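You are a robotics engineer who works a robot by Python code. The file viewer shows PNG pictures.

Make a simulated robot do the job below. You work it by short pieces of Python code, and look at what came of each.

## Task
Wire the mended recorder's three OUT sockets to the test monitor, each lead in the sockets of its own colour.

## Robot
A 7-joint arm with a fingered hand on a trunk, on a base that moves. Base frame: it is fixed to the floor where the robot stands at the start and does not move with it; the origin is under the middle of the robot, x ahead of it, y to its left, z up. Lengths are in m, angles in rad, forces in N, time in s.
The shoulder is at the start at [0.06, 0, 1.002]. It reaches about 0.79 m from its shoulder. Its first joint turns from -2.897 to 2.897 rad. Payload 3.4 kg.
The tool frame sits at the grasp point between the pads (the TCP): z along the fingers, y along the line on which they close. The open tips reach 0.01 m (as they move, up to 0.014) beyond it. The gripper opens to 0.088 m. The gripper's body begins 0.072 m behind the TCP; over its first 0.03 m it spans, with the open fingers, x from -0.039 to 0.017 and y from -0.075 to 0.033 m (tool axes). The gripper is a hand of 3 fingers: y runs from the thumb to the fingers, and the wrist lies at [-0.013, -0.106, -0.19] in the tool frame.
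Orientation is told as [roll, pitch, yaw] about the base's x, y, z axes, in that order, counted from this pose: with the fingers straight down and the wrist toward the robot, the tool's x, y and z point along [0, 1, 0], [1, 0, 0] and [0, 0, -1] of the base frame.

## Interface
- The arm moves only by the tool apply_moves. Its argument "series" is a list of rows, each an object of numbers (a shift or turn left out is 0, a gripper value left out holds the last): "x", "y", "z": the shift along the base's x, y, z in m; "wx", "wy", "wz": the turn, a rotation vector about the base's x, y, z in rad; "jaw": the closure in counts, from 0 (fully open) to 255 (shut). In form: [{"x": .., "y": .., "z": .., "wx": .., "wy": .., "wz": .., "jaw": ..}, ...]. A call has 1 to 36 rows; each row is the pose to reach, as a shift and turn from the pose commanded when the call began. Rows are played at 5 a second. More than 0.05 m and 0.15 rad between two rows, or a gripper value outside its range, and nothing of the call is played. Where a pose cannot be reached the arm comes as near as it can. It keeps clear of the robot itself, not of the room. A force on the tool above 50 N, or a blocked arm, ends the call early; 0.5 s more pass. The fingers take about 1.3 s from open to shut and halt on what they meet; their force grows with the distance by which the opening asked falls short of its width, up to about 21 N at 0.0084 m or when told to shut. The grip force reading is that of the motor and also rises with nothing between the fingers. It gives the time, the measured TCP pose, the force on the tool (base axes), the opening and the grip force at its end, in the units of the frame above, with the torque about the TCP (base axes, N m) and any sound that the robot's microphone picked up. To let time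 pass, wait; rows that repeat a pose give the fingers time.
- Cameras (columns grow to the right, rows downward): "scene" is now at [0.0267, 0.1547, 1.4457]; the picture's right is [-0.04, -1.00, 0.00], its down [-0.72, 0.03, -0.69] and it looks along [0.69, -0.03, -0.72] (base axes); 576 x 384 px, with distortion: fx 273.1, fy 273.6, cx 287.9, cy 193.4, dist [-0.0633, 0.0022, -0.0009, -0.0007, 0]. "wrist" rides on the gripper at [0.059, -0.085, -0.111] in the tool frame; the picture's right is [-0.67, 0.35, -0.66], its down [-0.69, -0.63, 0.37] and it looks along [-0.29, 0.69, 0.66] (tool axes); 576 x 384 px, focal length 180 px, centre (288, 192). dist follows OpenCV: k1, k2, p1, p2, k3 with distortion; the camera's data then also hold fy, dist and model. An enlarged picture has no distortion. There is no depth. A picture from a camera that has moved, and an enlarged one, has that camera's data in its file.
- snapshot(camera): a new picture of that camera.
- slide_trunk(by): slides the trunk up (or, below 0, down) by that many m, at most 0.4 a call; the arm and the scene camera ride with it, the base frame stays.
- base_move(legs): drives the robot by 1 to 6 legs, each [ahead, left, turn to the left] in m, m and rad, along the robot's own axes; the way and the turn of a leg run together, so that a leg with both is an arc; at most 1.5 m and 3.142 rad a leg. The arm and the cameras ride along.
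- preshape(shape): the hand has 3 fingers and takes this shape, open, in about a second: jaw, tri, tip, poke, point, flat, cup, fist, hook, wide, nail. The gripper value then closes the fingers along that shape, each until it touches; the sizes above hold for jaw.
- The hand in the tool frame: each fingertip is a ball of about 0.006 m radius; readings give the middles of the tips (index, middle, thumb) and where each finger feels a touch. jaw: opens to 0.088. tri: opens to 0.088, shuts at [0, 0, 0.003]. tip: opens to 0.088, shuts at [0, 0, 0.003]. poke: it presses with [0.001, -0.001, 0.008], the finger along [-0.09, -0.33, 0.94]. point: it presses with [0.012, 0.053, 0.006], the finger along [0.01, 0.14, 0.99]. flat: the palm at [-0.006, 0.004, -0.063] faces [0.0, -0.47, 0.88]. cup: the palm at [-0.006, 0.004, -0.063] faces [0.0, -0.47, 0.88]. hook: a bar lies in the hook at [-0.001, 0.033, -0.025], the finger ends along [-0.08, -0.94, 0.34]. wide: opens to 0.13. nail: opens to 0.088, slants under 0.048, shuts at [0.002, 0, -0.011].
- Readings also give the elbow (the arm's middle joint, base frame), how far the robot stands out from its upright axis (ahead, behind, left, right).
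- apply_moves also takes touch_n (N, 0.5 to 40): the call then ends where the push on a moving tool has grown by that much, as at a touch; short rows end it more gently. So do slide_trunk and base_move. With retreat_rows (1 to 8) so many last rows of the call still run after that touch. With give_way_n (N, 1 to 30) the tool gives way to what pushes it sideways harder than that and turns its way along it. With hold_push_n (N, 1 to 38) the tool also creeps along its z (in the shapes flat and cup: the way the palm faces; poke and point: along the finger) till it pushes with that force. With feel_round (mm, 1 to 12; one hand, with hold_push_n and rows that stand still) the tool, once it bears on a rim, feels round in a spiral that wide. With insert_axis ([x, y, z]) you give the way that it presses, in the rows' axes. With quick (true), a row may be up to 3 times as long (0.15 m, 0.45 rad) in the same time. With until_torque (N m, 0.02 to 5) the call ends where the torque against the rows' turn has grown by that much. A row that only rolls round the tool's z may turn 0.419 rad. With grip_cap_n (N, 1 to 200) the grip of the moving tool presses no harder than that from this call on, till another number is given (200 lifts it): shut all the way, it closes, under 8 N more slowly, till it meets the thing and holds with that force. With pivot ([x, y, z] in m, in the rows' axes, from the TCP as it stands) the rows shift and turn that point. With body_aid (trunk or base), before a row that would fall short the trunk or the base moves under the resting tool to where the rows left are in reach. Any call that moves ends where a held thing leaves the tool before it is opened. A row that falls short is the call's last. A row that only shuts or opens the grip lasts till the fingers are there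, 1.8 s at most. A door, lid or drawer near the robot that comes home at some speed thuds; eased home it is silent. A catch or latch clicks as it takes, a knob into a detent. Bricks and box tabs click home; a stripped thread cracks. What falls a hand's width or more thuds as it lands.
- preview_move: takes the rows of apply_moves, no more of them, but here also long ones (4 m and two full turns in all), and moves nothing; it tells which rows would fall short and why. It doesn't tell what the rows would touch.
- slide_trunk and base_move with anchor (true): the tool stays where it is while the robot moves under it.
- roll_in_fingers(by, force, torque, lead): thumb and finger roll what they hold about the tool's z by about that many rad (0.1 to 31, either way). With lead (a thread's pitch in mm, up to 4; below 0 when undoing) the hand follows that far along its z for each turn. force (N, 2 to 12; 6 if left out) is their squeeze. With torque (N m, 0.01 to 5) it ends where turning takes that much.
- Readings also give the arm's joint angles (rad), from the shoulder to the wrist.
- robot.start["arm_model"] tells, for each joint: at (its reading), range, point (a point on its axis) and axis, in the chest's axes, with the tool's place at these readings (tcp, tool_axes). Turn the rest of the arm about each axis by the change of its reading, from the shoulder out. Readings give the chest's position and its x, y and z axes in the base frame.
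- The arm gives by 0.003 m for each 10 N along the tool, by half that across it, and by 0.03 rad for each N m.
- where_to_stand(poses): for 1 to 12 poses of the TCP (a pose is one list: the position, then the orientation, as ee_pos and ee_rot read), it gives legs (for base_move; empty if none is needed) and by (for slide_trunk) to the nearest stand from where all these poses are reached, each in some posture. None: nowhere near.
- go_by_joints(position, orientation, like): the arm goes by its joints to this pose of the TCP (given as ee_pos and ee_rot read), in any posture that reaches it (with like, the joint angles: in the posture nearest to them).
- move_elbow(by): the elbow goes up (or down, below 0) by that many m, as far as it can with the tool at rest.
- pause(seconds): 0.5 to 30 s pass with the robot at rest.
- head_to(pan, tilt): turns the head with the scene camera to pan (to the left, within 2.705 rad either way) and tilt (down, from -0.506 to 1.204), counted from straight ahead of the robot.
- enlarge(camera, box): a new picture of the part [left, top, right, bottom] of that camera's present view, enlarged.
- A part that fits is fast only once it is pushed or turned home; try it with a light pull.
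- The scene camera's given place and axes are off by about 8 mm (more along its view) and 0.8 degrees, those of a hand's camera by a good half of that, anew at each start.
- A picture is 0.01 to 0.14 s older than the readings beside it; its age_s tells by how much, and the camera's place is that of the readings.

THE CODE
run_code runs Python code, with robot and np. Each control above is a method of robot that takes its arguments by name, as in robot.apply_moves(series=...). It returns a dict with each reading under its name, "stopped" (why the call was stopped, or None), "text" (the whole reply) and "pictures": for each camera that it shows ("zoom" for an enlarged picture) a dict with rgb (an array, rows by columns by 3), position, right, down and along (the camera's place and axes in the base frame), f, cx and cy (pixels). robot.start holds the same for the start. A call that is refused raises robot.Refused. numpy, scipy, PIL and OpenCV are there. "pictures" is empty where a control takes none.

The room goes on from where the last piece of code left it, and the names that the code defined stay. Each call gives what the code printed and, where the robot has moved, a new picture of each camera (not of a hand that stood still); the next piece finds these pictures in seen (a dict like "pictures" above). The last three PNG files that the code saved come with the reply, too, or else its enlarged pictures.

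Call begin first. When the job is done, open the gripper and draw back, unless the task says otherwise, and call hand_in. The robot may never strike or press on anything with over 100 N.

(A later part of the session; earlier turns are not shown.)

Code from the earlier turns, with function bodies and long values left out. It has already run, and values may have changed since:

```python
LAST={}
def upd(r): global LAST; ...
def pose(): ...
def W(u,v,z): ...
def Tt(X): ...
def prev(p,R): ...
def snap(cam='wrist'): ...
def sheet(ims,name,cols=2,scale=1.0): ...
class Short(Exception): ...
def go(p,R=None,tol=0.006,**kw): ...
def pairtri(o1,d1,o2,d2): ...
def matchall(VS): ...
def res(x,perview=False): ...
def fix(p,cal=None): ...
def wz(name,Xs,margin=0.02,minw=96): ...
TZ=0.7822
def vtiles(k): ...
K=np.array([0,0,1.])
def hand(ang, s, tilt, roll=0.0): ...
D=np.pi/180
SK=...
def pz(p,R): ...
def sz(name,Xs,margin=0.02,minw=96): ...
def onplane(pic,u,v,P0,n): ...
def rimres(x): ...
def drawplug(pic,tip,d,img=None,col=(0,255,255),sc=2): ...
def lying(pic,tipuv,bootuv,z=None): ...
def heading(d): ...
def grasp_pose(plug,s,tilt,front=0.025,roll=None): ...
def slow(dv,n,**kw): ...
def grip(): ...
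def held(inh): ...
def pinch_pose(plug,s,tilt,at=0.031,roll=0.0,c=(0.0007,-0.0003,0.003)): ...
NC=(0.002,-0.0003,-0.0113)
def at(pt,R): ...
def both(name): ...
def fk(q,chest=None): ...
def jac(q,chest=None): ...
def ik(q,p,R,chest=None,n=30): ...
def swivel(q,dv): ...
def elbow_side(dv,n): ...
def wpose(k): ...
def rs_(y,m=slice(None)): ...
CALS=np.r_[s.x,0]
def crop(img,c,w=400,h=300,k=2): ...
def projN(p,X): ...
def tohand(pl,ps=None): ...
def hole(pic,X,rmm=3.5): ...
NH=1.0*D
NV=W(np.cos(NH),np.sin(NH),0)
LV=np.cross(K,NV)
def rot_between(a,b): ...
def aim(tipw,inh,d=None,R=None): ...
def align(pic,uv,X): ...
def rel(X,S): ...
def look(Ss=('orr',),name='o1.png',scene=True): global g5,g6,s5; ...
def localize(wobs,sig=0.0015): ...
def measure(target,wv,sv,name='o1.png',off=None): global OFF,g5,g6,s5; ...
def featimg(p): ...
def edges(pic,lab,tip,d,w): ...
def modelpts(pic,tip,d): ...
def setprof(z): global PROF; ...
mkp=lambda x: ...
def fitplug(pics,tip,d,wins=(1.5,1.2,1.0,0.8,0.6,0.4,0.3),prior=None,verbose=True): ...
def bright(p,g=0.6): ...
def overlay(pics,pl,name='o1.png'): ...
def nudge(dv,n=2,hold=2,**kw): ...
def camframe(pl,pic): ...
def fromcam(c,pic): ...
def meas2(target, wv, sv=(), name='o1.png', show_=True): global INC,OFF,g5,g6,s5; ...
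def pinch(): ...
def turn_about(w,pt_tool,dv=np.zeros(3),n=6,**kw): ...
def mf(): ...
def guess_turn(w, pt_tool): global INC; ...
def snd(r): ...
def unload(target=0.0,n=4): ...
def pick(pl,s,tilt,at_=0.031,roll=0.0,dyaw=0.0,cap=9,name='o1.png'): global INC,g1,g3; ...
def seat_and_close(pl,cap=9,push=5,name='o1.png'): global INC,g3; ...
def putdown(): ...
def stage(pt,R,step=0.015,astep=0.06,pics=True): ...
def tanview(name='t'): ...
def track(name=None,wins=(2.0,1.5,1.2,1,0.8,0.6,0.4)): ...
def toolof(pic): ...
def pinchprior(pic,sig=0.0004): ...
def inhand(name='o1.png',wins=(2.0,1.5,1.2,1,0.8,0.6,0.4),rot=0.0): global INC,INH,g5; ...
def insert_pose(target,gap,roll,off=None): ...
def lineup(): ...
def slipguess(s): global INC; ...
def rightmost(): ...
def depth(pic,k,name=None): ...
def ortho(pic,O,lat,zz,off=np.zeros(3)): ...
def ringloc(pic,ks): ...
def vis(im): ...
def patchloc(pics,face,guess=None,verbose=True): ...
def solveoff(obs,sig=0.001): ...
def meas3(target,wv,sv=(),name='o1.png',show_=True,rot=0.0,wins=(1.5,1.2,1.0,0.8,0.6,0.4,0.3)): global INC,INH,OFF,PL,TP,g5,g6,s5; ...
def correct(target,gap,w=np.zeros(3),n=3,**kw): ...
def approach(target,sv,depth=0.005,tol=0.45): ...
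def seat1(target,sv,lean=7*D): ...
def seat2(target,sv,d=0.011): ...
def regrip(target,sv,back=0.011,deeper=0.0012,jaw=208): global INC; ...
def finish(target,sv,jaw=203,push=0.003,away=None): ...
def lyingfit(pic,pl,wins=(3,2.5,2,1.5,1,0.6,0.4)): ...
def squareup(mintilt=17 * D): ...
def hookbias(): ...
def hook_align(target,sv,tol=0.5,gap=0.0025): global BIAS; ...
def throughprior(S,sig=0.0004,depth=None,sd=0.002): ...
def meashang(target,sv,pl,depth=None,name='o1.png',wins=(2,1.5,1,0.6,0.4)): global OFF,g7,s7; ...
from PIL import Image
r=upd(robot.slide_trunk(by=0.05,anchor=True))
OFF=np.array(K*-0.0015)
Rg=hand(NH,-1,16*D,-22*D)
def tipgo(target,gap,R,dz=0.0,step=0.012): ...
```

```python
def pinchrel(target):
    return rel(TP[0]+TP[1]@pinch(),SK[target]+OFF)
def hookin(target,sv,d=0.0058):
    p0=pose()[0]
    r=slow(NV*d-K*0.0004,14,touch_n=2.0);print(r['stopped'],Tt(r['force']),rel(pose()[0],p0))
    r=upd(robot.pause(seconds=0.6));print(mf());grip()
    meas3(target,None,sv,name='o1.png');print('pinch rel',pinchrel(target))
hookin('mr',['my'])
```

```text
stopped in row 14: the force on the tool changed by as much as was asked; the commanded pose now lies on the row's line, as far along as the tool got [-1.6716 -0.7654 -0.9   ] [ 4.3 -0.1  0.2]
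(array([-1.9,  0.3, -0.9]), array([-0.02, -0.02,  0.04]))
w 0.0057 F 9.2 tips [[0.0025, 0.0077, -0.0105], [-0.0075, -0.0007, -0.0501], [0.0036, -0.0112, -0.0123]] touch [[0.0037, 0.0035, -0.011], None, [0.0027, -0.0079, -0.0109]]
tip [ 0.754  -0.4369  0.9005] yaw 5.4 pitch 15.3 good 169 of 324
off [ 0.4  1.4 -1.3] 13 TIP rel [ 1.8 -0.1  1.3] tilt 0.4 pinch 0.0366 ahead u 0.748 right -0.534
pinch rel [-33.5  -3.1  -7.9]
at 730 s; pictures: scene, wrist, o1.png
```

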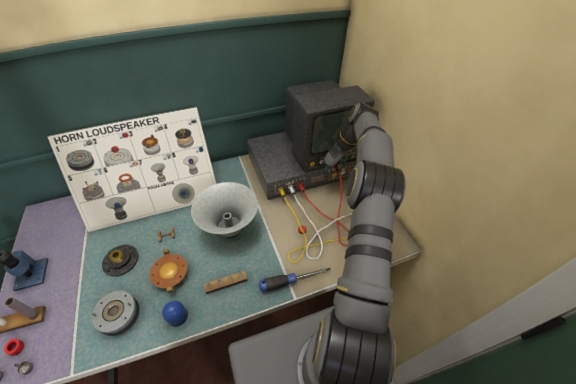

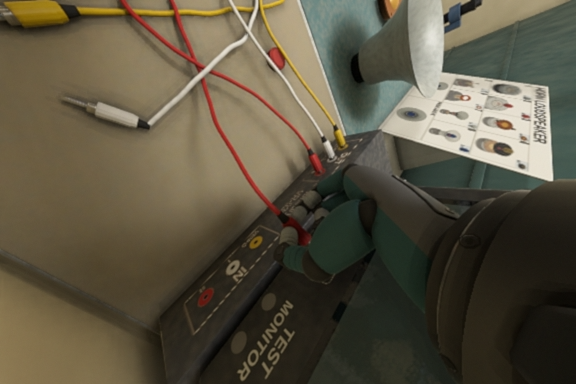

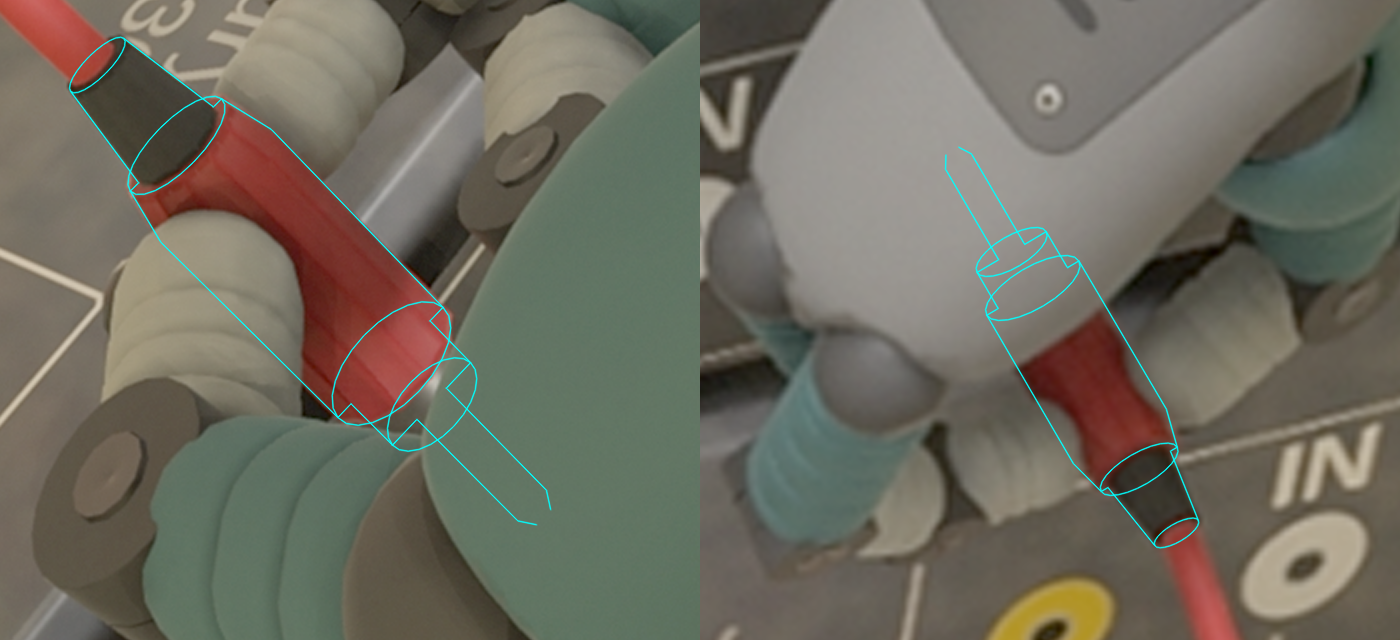

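```python
def level(target,sv,frac,fwd,tn=4,zb=0.5,name='o1.png',lean=0.0,n=12):
    e=pinchrel(target);dv=(-LV*e[1]+K*(zb-e[2]))*0.001*frac+NV*fwd
    p0=pose()[0];R0=pose()[1];c0=p0+R0@pinch()
    if lean: r=turn_about(-R0[:,1]*lean,pinch(),dv=dv,n=n,touch_n=tn)
    else: r=slow(dv,n,touch_n=tn)
    print(r['stopped'],Tt(r['force']).round(1),'asked',rel(dv,0*dv),'went',rel(pose()[0]+pose()[1]@pinch(),c0),snd(r))
    r=upd(robot.pause(seconds=0.5));print(mf(),snd(r));grip()
    meas3(target,None,sv,name=name,rot=np.linalg.norm(dv-NV*fwd)/0.036*0.8+lean);print('pinch rel',pinchrel(target))
level('mr',['my'],0.55,0.0005)
```

```text
None [-3.2 -0.4 -1.3] asked [0.5 1.7 4.6] went [-0.5  0.9  2.4] []
(array([-3.6, -0.2, -1. ]), array([ 0.04, -0.01,  0.01])) []
w 0.0055 F 9.1 tips [[0.0025, 0.0077, -0.0105], [-0.0075, -0.0007, -0.0501], [0.0022, -0.0124, -0.0109]] touch [[0.0035, 0.0035, -0.0099], None, [0.0024, -0.0076, -0.0113]]
tip [ 0.7544 -0.4368  0.901 ] yaw 3.0 pitch 10.5 good 180 of 324
off [ 0.3  1.2 -0.9] 13 TIP rel [2.3 0.1 1.5] tilt 5.7 pinch 0.0357 ahead u 0.749 right -0.532
pinch rel [-32.8  -1.9  -4.8]
at 733 s; pictures: scene, wrist, o1.png
```

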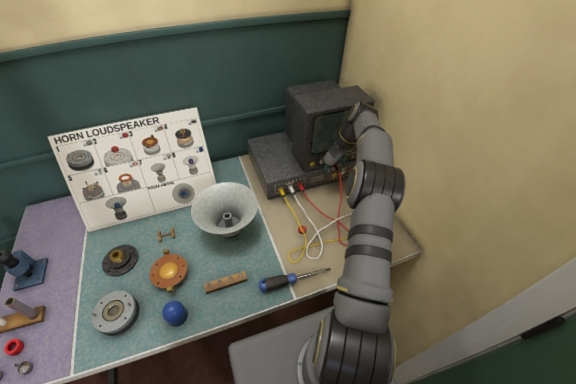

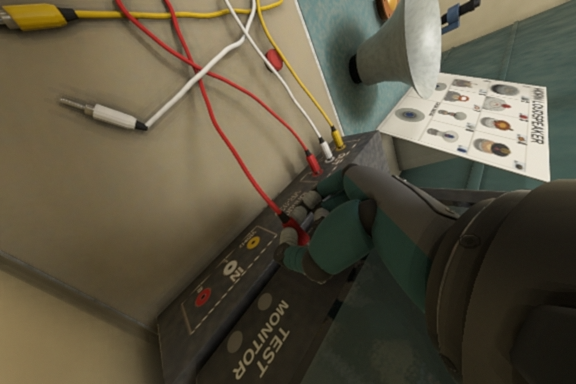

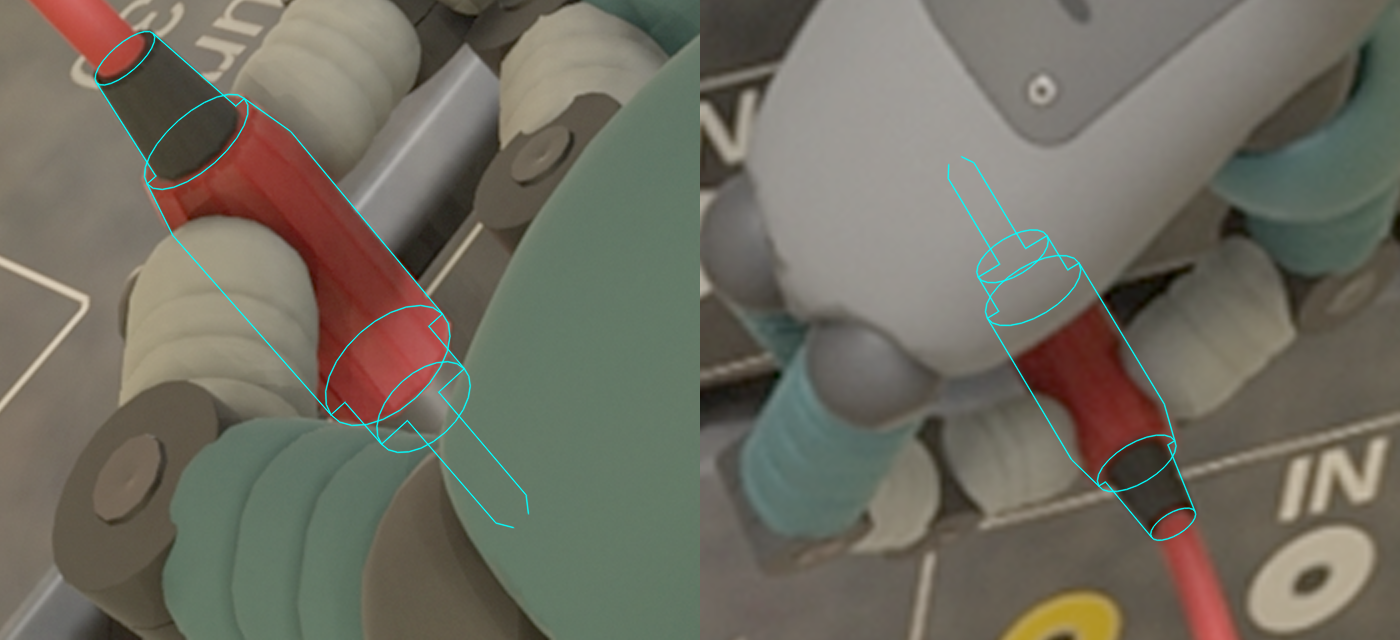

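```python
level('mr',['my'],0.9,0.0,zb=0.8)
```

```text
None [-1.6 -0.2 -0.6] asked [0.  1.7 5. ] went [1.4 1.3 5.1] []
(array([-1.4, -0.4, -1.4]), array([-0.02,  0.04, -0.03])) []
w 0.0055 F 8.7 tips [[0.0025, 0.0077, -0.0105], [-0.0075, -0.0007, -0.0501], [0.0022, -0.0124, -0.0109]] touch [[0.0024, 0.0023, -0.0101], None, [0.0019, -0.007, -0.0113]]
tip [ 0.7556 -0.4373  0.9002] yaw 0.9 pitch 1.4 good 185 of 324
off [ 0.2  0.4 -1.1] 12 TIP rel [3.7 0.5 0.8] tilt 14.8 pinch 0.036 ahead u 0.749 right -0.531
pinch rel [-32.3  -0.3   0.1]
at 736 s; pictures: scene, wrist, o1.png
```

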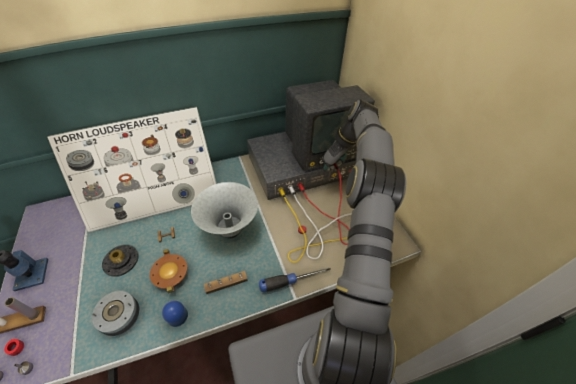

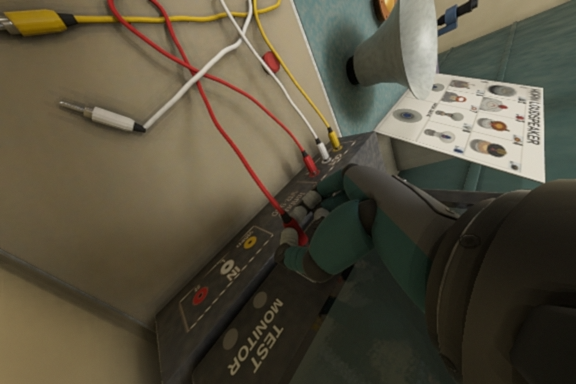

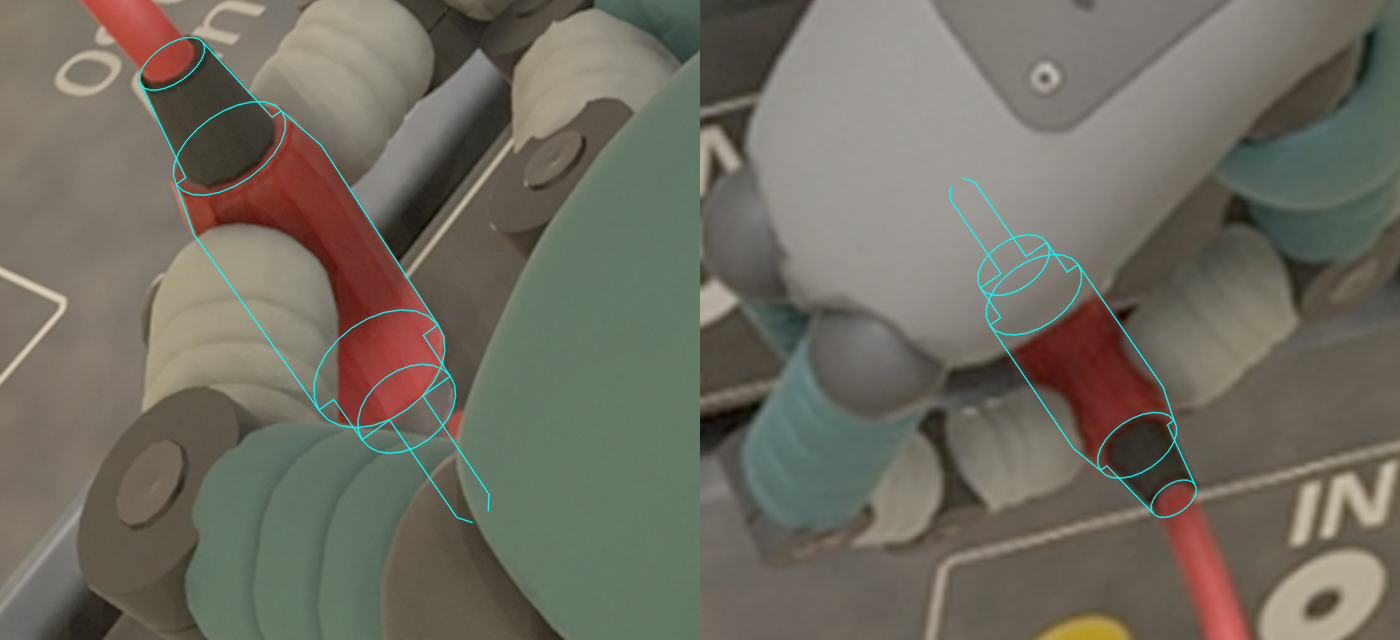

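```python
level('mr',['my'],0.5,0.0035,zb=0.3,lean=4*D,tn=5)
```

```text
None [-3.   0.5 -1.8] asked [3.5 0.2 0.1] went [3.5 0.3 1.9] []
(array([-2.8,  0. , -1.4]), array([0.  , 0.  , 0.01])) []
w 0.0055 F 9.2 tips [[0.0025, 0.0077, -0.0105], [-0.0075, -0.0007, -0.0501], [0.0022, -0.0124, -0.0109]] touch [[0.0019, 0.0031, -0.0079], None, [0.001, -0.0065, -0.0111]]
tip [ 0.7589 -0.4373  0.9005] yaw 0.3 pitch -0.0 good 164 of 324
off [ 0.3  0.1 -1. ] 12 TIP rel [6.9 0.7 0.9] tilt 20.0 pinch 0.0353 ahead u 0.744 right -0.53
pinch rel [-28.5   0.2   0.8]
at 740 s; pictures: scene, wrist, o1.png
```

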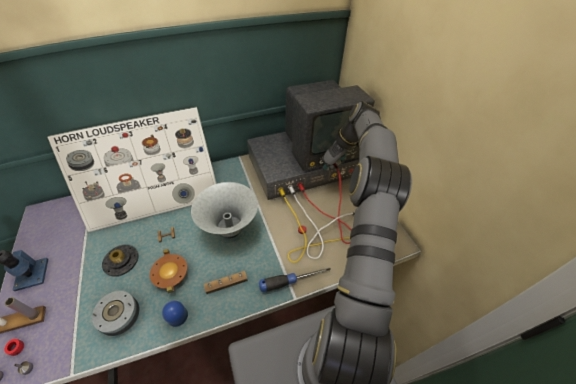

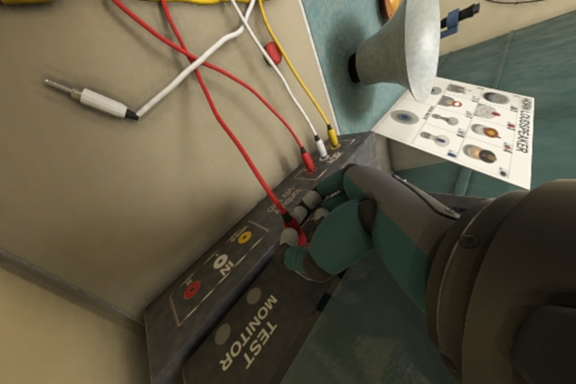

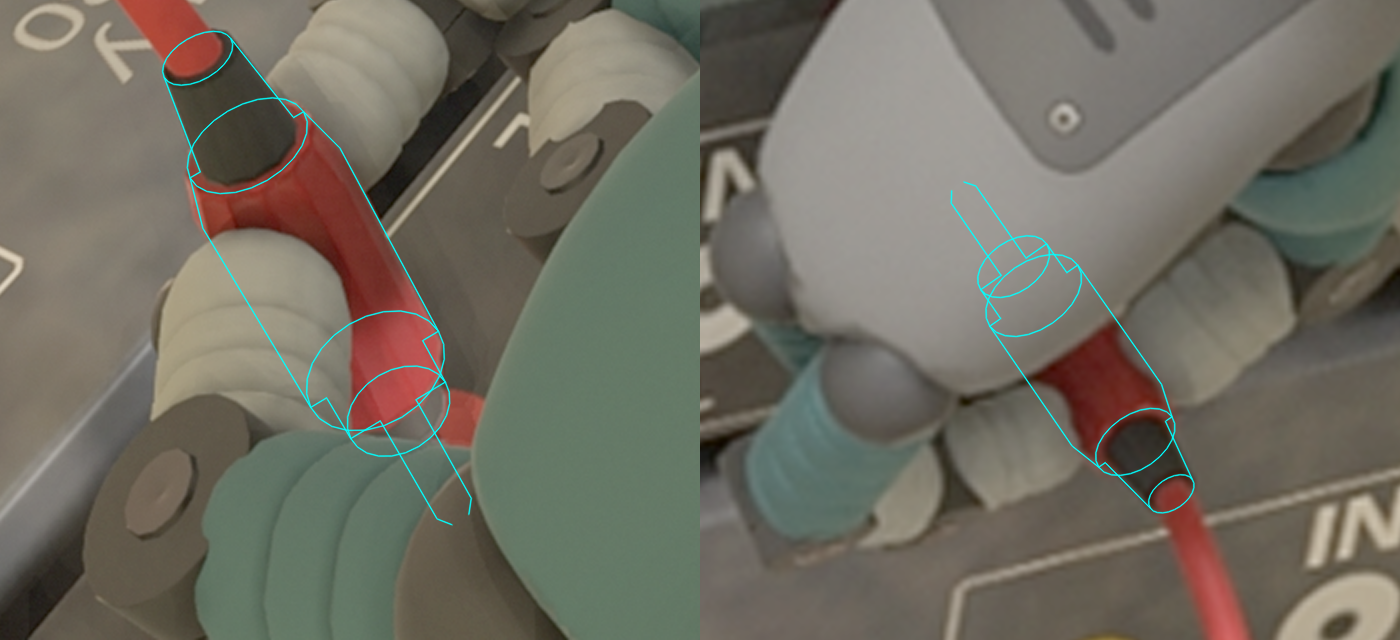

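```python
r=turn_about(-pose()[1][:,1]*3*D,pinch(),dv=-K*0.001,n=4);print(mf())
r=upd(robot.apply_moves(series=[dict(jaw=255)]*4,grip_cap_n=18));print(mf());grip()
meas3('mr',None,['my'],rot=3*D,show_=False);print(pinchrel('mr'))
s=seat2('mr',['my'],d=0.0105);print(pinchrel('mr'))
```

```text
(array([-2.5, -0.5, -1.5]), array([-0.01, -0.02, -0.05]))
(array([-1.2, -0.3, -0.9]), array([ 0.02,  0.02, -0.01]))
w 0.0047 F 17.9 tips [[0.0035, 0.0057, -0.0101], [-0.0064, -0.0002, -0.049], [0.0029, -0.0108, -0.0117]] touch [[0.0033, 0.0037, -0.0093], None, [0.0015, -0.0073, -0.0113]]
tip [ 0.759  -0.4374  0.9005] yaw -0.3 pitch 2.4 good 150 of 324
off [ 0.3  0.1 -0.9] 13 TIP rel [6.9 0.6 0.9] tilt 21.2 pinch 0.0358 ahead u 0.738 right -0.532
[-28.9  -0.1  -0.7]
False [-9.4945  0.8632 -2.8   ] ['heard: snap']
(array([-8.9,  0.9, -2.1]), array([ 0.01, -0.05,  0.08])) []
w 0.0047 F 17.8 tips [[0.0035, 0.0057, -0.0101], [-0.0071, -0.0019, -0.0498], [0.0033, -0.0103, -0.0121]] touch [[0.0023, 0.0042, -0.009], None, [0.0044, -0.0067, -0.012]]
tip [ 0.7642 -0.4378  0.9004] yaw 0.9 pitch 1.1 good 155 of 324
off [ 0.1 -0.3 -1.4] 13 TIP rel [12.3  0.5  1.3] tilt 21.9 pinch 0.0345 ahead u 0.746 right -0.533
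[-22.2  -0.9   0.9]
at 746 s; pictures: scene, wrist, o2.png
```

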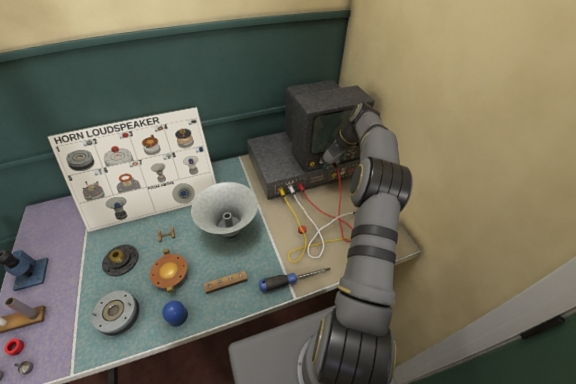

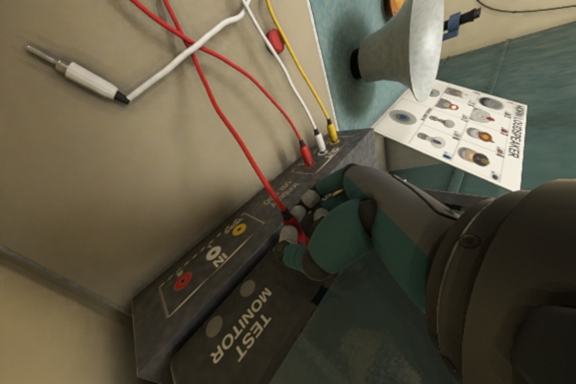

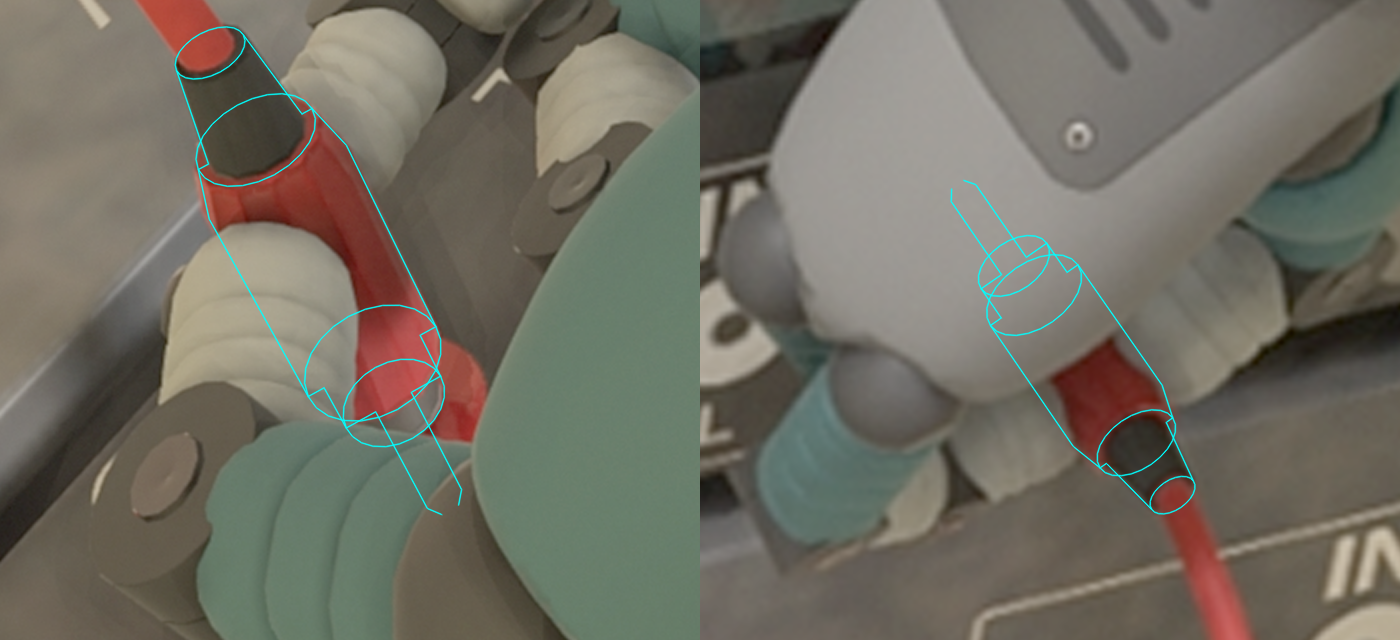

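```python
r=finish('mr',['my'])
r=slow(-NV*0.02,4)
s=fix(sz('s',[SK['my'],SK['mr'],SK['mr']-NV*0.05],0.015),CALS)
Y,c,uv=hole(s,SK['my']+K*0.002);s=align(s,uv,SK['my'])
q=depth(s,'mr');overlay([s],q,'o1.png')
g=wz('g',[SK['mr'],SK['mr']-NV*0.05],0.015);sheet([bright(s),bright(g)],'o2.png')
```

```text
(array([-12.7,  -0.1,  -2. ]), array([-0.03, -0.05,  0.08])) []
tip [ 0.7651 -0.4377  0.8995] yaw 0.9 pitch 1.3 good 154 of 324
off [-0.2 -0.3 -2.3] 12 TIP rel [13.5  0.5  1.3] tilt 21.5 pinch 0.0346 ahead u 0.748 right -0.532
force (array([-0.9, -0.9,  0.6]), array([ 0.  ,  0.01, -0.02]))
force (array([ 2.7,  0.3, -0.8]), array([ 0.  ,  0.04, -0.02]))
force (array([-0.4, -0.2,  0.2]), array([0.03, 0.01, 0.04]))
w 0.017 F 0.1 tips [[0.0025, 0.0149, -0.0095], [-0.0072, -0.0032, -0.0402], [0.0018, -0.0155, -0.0108]] touch None
(array([ 0.3, -0. ,  0.4]), array([ 0.01, -0.  ,  0.04]))
None (array([ 0.2, -0.1,  0.1]), array([ 0.02, -0.02, -0.01]))
mr [13.2 -3.5  2.3] dir [ 0.9966 -0.0642  0.0513]
at 767 s; pictures: scene, wrist, o1.png, o2.png
```

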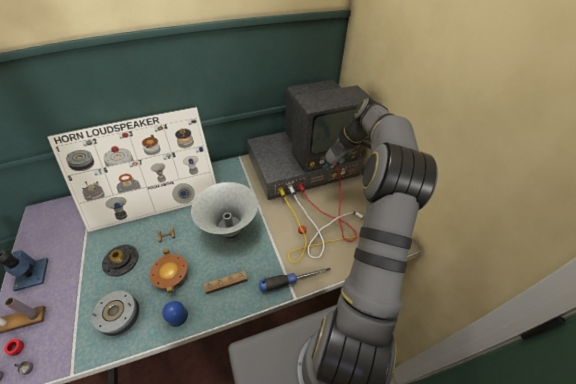

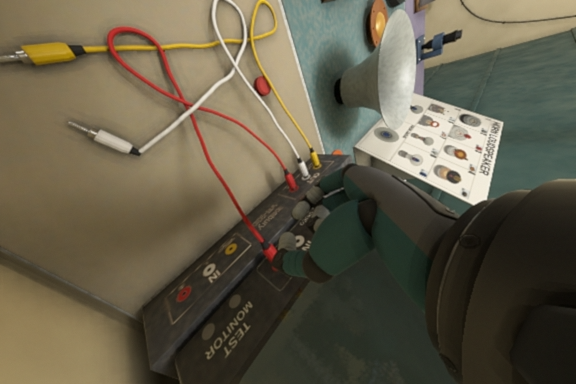

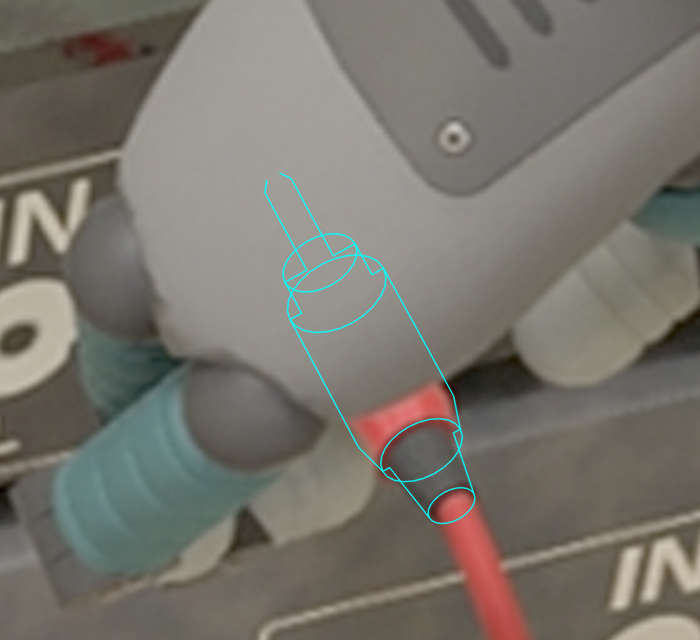

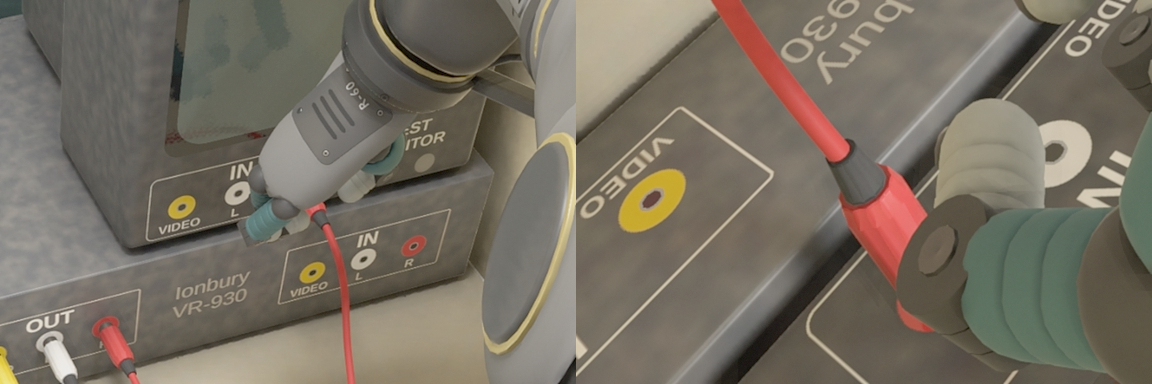

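```python
PC=np.array(NC)
r=upd(robot.apply_moves(series=[dict(jaw=193)]*3))
stage(W(0.65,-0.41,0.94),hand(-20*D,-1,20*D,-18*D),pics=False);print(rightmost())
stage(W(0.62,-0.43,0.90),hand(-65*D,-1,10*D,-5*D),pics=False);print(rightmost())
w=fix(snap());Image.fromarray(bright(w,0.8)['rgb']).resize((1152,768),Image.LANCZOS).save('o1.png')
t=tanview();sheet([bright(t,0.8)],'o2.png',cols=1)
```

```text
[ 0.6555 -0.4166  0.9311] [0.723, 0.553, 0.19, 1.511, 0.387, 0.913, -2.166] elbow [ 0.336  -0.297   1.2521] F 0.0 w 0.0204 [-0.2 -0.3 -0.1]
-0.5
[ 0.6207 -0.4329  0.8897] [0.785, 0.504, 0.126, 1.765, 0.696, 0.593, -1.71] elbow [ 0.3238 -0.3004  1.2627] F 0.0 w 0.0209 [ 0.1 -0.1 -0.2]
-0.506
at 773 s; pictures: scene, wrist, o1.png, o2.png
```

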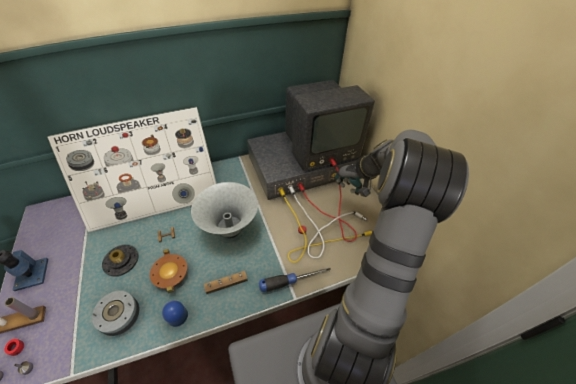

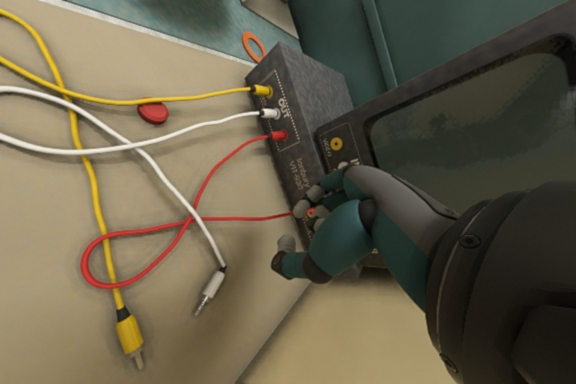

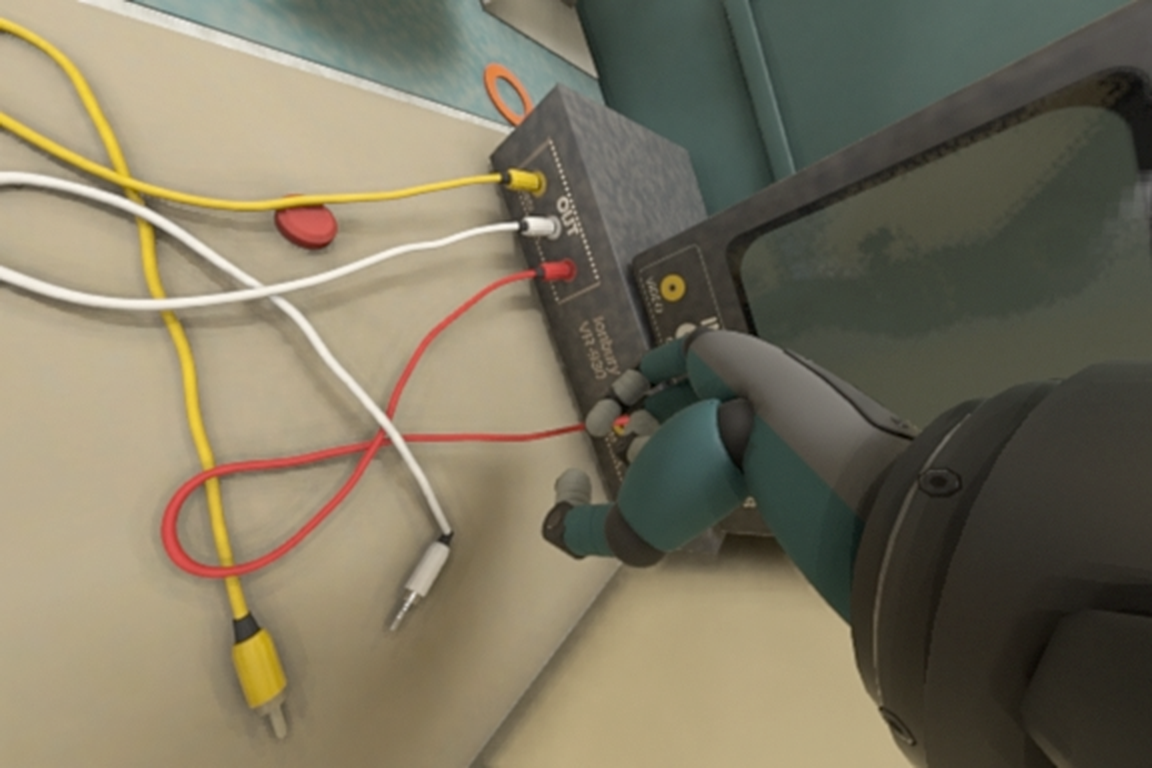

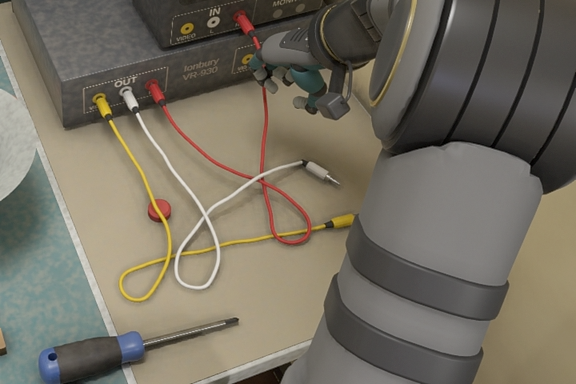

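```python
plw=lying(w,(392/2,630/2),(448/2,536/2))
g=wz('g',[plw[0],plw[0]-plw[1]*0.055],0.012);plw=lyingfit(g,plw);overlay([g],plw,'o1.png')
hw=heading(plw[1]);m=plw[0]-plw[1]*0.0355;m[2]=TZ+0.0075;print(Tt(m),np.degrees(hw))
Rg=hand(hw,-1,1*D,0);print(prev(at(m,Rg),Rg))
stage(m+K*0.08,hand(-100*D,-1,4*D,0),pics=False);print(rightmost())
stage(m+K*0.045,Rg,pics=False);print(rightmost())
g=wz('g',[plw[0],plw[0]-plw[1]*0.055],0.012);plw=lyingfit(g,plw);overlay([g],plw,'o2.png')
```

```text
tip [ 0.5634 -0.4934  0.7882] len 0.0494 heading -150.2
tip [ 0.5624 -0.493   0.7886] yaw -149.6 pitch -0.0 good 229 of 244
[ 0.593  -0.475   0.7897] -149.60870239756676
every row is in reach
fingertips at the last pose, as now bent (base frame): [[0.736, -0.249, 0.788], [0.715, -0.243, 0.818], [0.709, -0.229, 0.789]]
[ 0.5937 -0.4778  0.8586] [0.906, 0.513, 0.157, 1.913, 1.019, 0.271, -1.573] elbow [ 0.3108 -0.3158  1.2576] F 0.0 w 0.0209 [ 0.3  0.2 -0.4]
-0.514
[ 0.5911 -0.4779  0.8221] [0.564, 0.578, 0.005, 1.953, 1.665, -0.3, -1.279] elbow [ 0.3564 -0.2823  1.2518] F 0.0 w 0.0209 [ 0.2 -0.4 -0.3]
-0.526
tip [ 0.5608 -0.4922  0.7886] yaw -150.0 pitch -0.0 good 144 of 244
at 779 s; pictures: scene, wrist, o1.png, o2.png
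```

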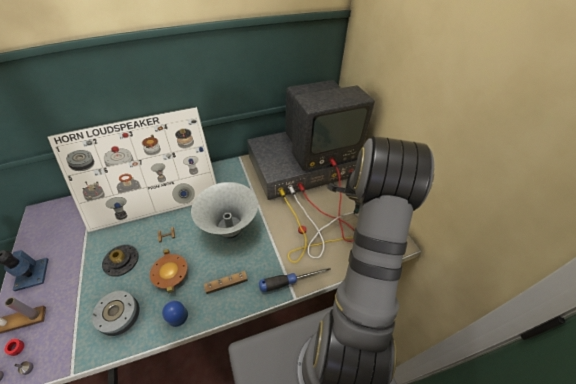

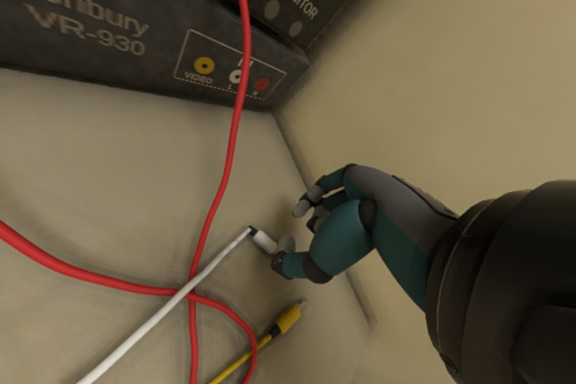

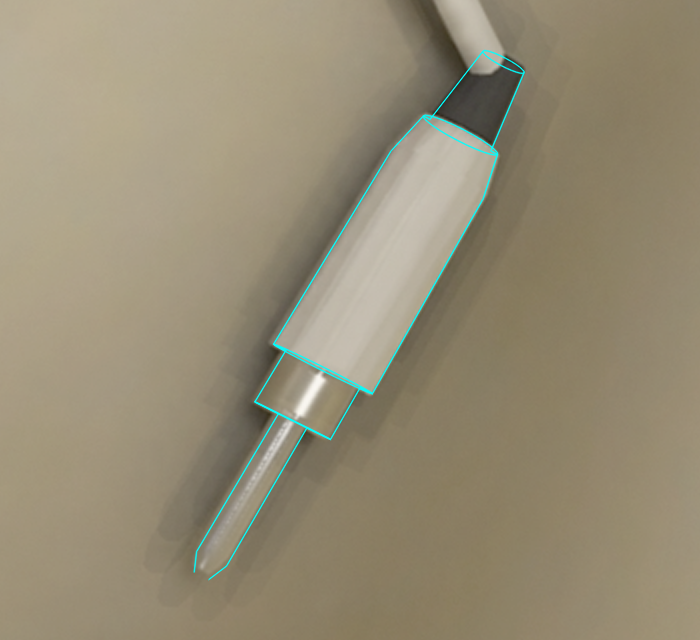

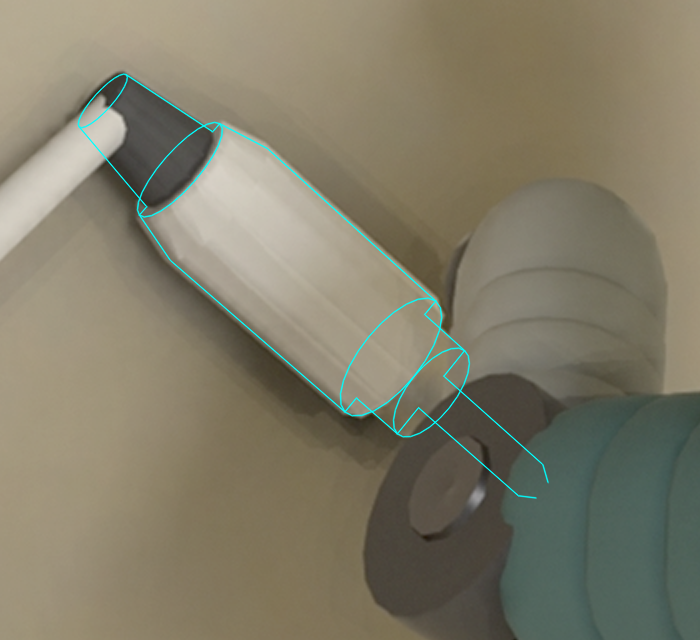

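```python
pl=pick(plw,-1,1*D,at_=0.0355)
print(rightmost(),LAST['joint angles'])
```

```text
tip [ 0.5599 -0.4942  0.7886] yaw -151.0 pitch -0.0 good 152 of 244
stands out [0.473, 0.275, 0.272, 0.331]
touch at [-0.0009  0.0009 -0.0009] [[0.0051, 0.0143, -0.004], None, None] True stands out [0.472, 0.275, 0.272, 0.334]
[-0.0009  0.0008 -0.001 ] [1.0, -0.1, 3.2]
w 0.0217 F 0.0 tips [[0.0019, 0.0174, -0.011], [-0.0072, -0.0032, -0.0402], [0.0007, -0.0166, -0.0102]] touch [[0.0045, 0.0143, -0.0041], None, None]
[ 0.0001  0.0018 -0.0015] [2.1, -1.0, 2.9]
w 0.0082 F 5.2 tips [[0.0028, 0.0075, -0.0107], [-0.007, -0.0035, -0.0473], [0.0012, -0.0114, -0.012]] touch [[0.0037, 0.0066, -0.0091], None, [0.0016, -0.0071, -0.0119]]
tip [ 0.5621 -0.4882  0.7899] yaw -149.6 pitch -2.0 good 91 of 164
w 0.0077 F 4.7 tips [[0.0028, 0.0075, -0.0107], [-0.007, -0.0035, -0.0473], [0.0012, -0.0114, -0.012]] touch [[0.0027, 0.0045, -0.0115], None, [0.0013, -0.0069, -0.0119]]
w 0.0062 F 8.9 tips [[0.003, 0.0069, -0.0107], [-0.0066, -0.0027, -0.0499], [0.0012, -0.0114, -0.012]] touch [[0.0031, 0.0043, -0.0106], None, [0.0023, -0.0072, -0.0126]]
tip [ 0.5609 -0.4914  0.8003] yaw -148.9 pitch -1.9 good 95 of 165
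in hand (array([-0.0311, -0.0007, -0.0105]), array([-0.9981,  0.0383,  0.0479])) tilt 2.7 pinch at 0.0332 off axis [ 0.     -0.0003  0.0007]
-0.521 [0.517, 0.679, -0.044, 1.932, 1.452, -0.293, -1.011]
at 790 s; pictures: scene, wrist, o1.png
```

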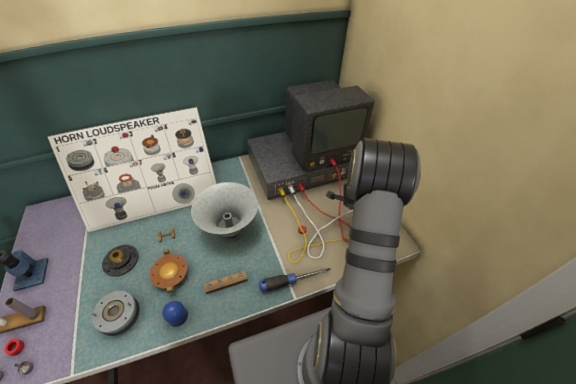

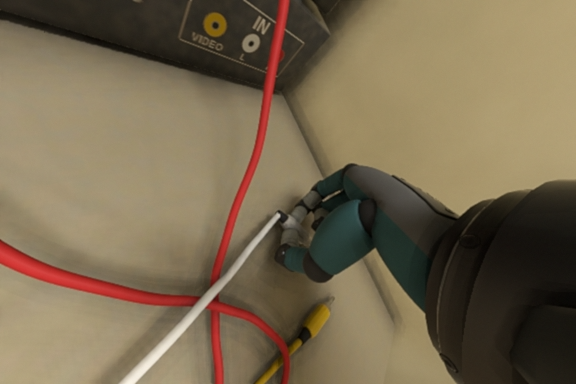

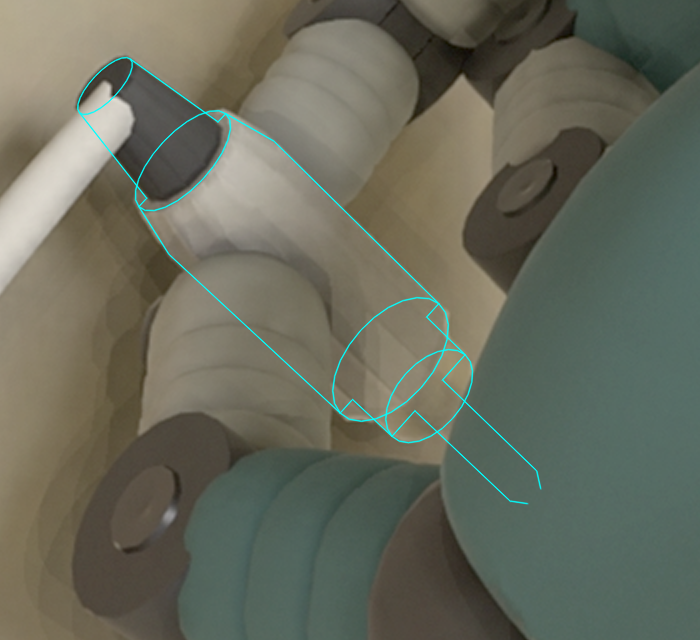

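```python
putdown()
g=wz('g',[plw[0],plw[0]-plw[1]*0.055],0.012);plw=lyingfit(g,plw);overlay([g],plw,'o2.png')
pl=pick(plw,-1,1*D,at_=0.0375)
```

```text
True
w 0.0238 F 0.1 tips [[0.0018, 0.018, -0.0101], [-0.0083, -0.0025, -0.04], [0.002, -0.0168, -0.012]] touch [[0.0042, 0.0163, -0.005], None, None]
tip [ 0.5599 -0.4923  0.7886] yaw -149.8 pitch -0.0 good 157 of 244
tip [ 0.5601 -0.4905  0.7886] yaw -149.6 pitch -0.0 good 156 of 244
stands out [0.473, 0.275, 0.272, 0.332]
touch at [-0.0008  0.0011 -0.0008] [[0.0049, 0.0132, -0.0036], None, None] True stands out [0.474, 0.276, 0.272, 0.328]
[-0.0009  0.0014 -0.0006] [0.6, 0.2, 3.1]
w 0.0212 F 0.0 tips [[0.0018, 0.0171, -0.0103], [-0.0083, -0.0025, -0.04], [0.0006, -0.017, -0.012]] touch [[0.0052, 0.0142, -0.0039], None, None]
[-0.0003 -0.0001 -0.001 ] [1.0, -1.6, 4.0]
w 0.008 F 5.2 tips [[0.003, 0.0093, -0.0109], [-0.007, -0.002, -0.0479], [0.002, -0.0111, -0.012]] touch [[0.0042, 0.0062, -0.0078], None, [0.0022, -0.0055, -0.0119]]
tip [ 0.5623 -0.4903  0.7907] yaw -144.0 pitch -1.9 good 94 of 164
w 0.0071 F 5.0 tips [[0.0034, 0.0076, -0.0101], [-0.007, -0.002, -0.0479], [0.002, -0.0111, -0.012]] touch [[0.0031, 0.0038, -0.01], None, [0.0029, -0.0067, -0.0122]]
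w 0.0066 F 8.5 tips [[0.0036, 0.0075, -0.0104], [-0.0062, -0.0023, -0.0494], [0.0033, -0.0107, -0.0121]] touch [[0.0023, 0.0052, -0.0105], None, [0.002, -0.0053, -0.0125]]
tip [ 0.5598 -0.4888  0.8003] yaw -149.5 pitch -1.7 good 86 of 165
in hand (array([-0.034 , -0.0011, -0.0102]), array([-0.999 ,  0.001 ,  0.0452])) tilt 2.6 pinch at 0.0375 off axis [ 0.     -0.0005  0.0006]
at 809 s; pictures: scene, wrist, o2.png, o1.png
```

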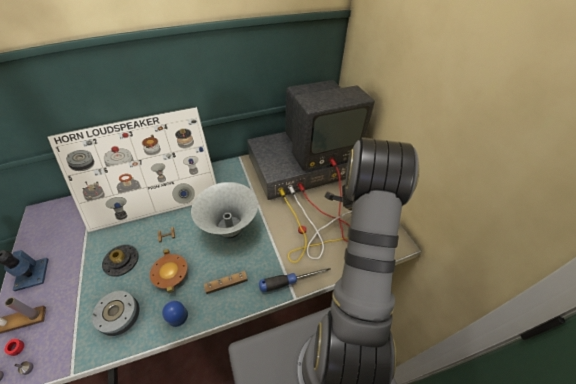

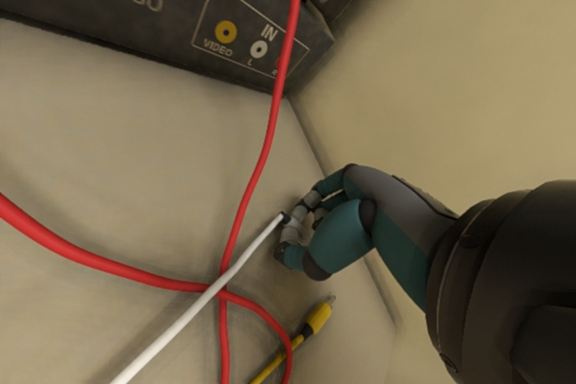

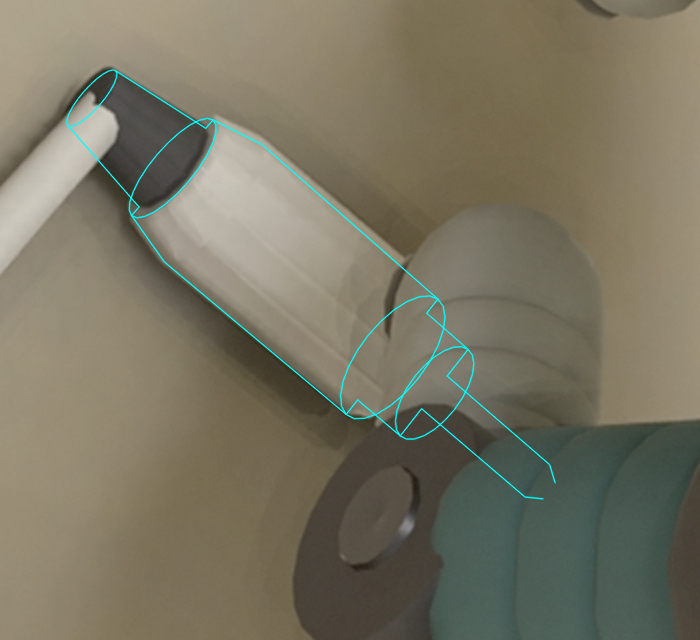

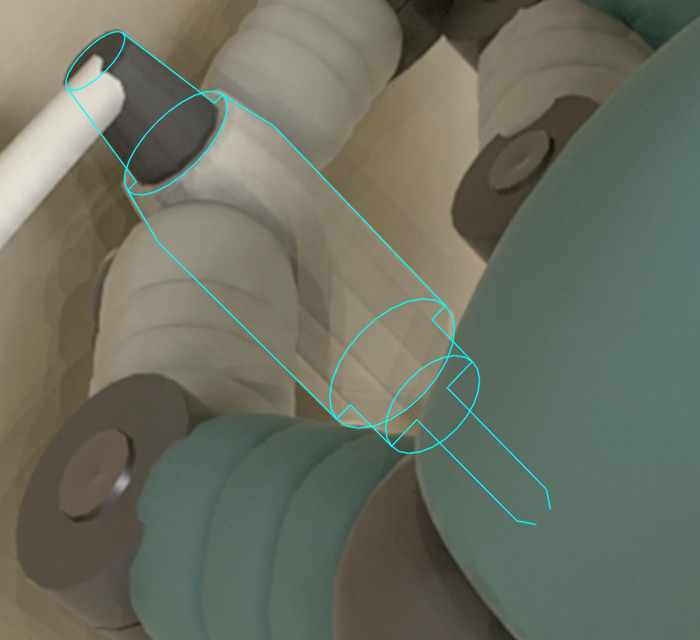

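```python
PC=pinch()
stage(W(0.597,-0.468,0.835),hand(-135*D,-1,1*D,0),pics=False,step=0.01);print(rightmost())
stage(W(0.605,-0.45,0.86),hand(-95*D,-1,3*D,0),pics=False,step=0.01);print(rightmost())
stage(W(0.62,-0.42,0.88),hand(-50*D,-1,10*D,-10*D),pics=False,step=0.01);print(rightmost())
stage(W(0.65,-0.40,0.895),hand(-10*D,-1,15*D,-25*D),pics=False,step=0.01);print(rightmost());grip()
inhand()
t=tanview();sheet([bright(t,0.8)],'o2.png',cols=1)
```

```text
[ 0.5972 -0.4726  0.8238] [0.534, 0.565, -0.08, 1.974, 1.25, -0.099, -1.082] elbow [ 0.3521 -0.2789  1.2516] F 9.3 w 0.0066 [ 0.2 -1.  -0.4]
-0.512
[ 0.6055 -0.4546  0.8492] [1.105, 0.576, 0.445, 1.916, 0.681, 0.19, -1.353] elbow [ 0.3001 -0.335   1.2521] F 8.8 w 0.0066 [-0.2 -1.1  0. ]
-0.498
[ 0.6219 -0.4238  0.8695] [0.946, 0.628, 0.379, 1.663, 0.332, 0.672, -1.669] elbow [ 0.3238 -0.3297  1.241 ] F 9.2 w 0.0061 [ 0.4  0.  -0.2]
-0.512
[ 0.6569 -0.4032  0.8836] [0.806, 0.689, 0.421, 1.484, 0.021, 0.881, -2.03] elbow [ 0.3512 -0.3185  1.2319] F 8.7 w 0.0063 [ 1.8 -0.4 -1.3]
-0.472
w 0.0063 F 8.7 tips [[0.0036, 0.0075, -0.0104], [-0.0062, -0.0023, -0.0494], [0.0023, -0.0103, -0.0117]] touch [[0.0025, 0.0047, -0.0109], None, [0.0022, -0.006, -0.0109]]
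tip [ 0.688  -0.401   0.9006] yaw -3.4 pitch 11.0 good 102 of 165
in hand (array([-0.0346,  0.0001, -0.0097]), array([-0.9991,  0.022 ,  0.0364])) tilt 2.1 pinch at 0.0376 off axis [-0.     -0.0007  0.    ]
at 821 s; pictures: scene, wrist, o1.png, o2.png
```

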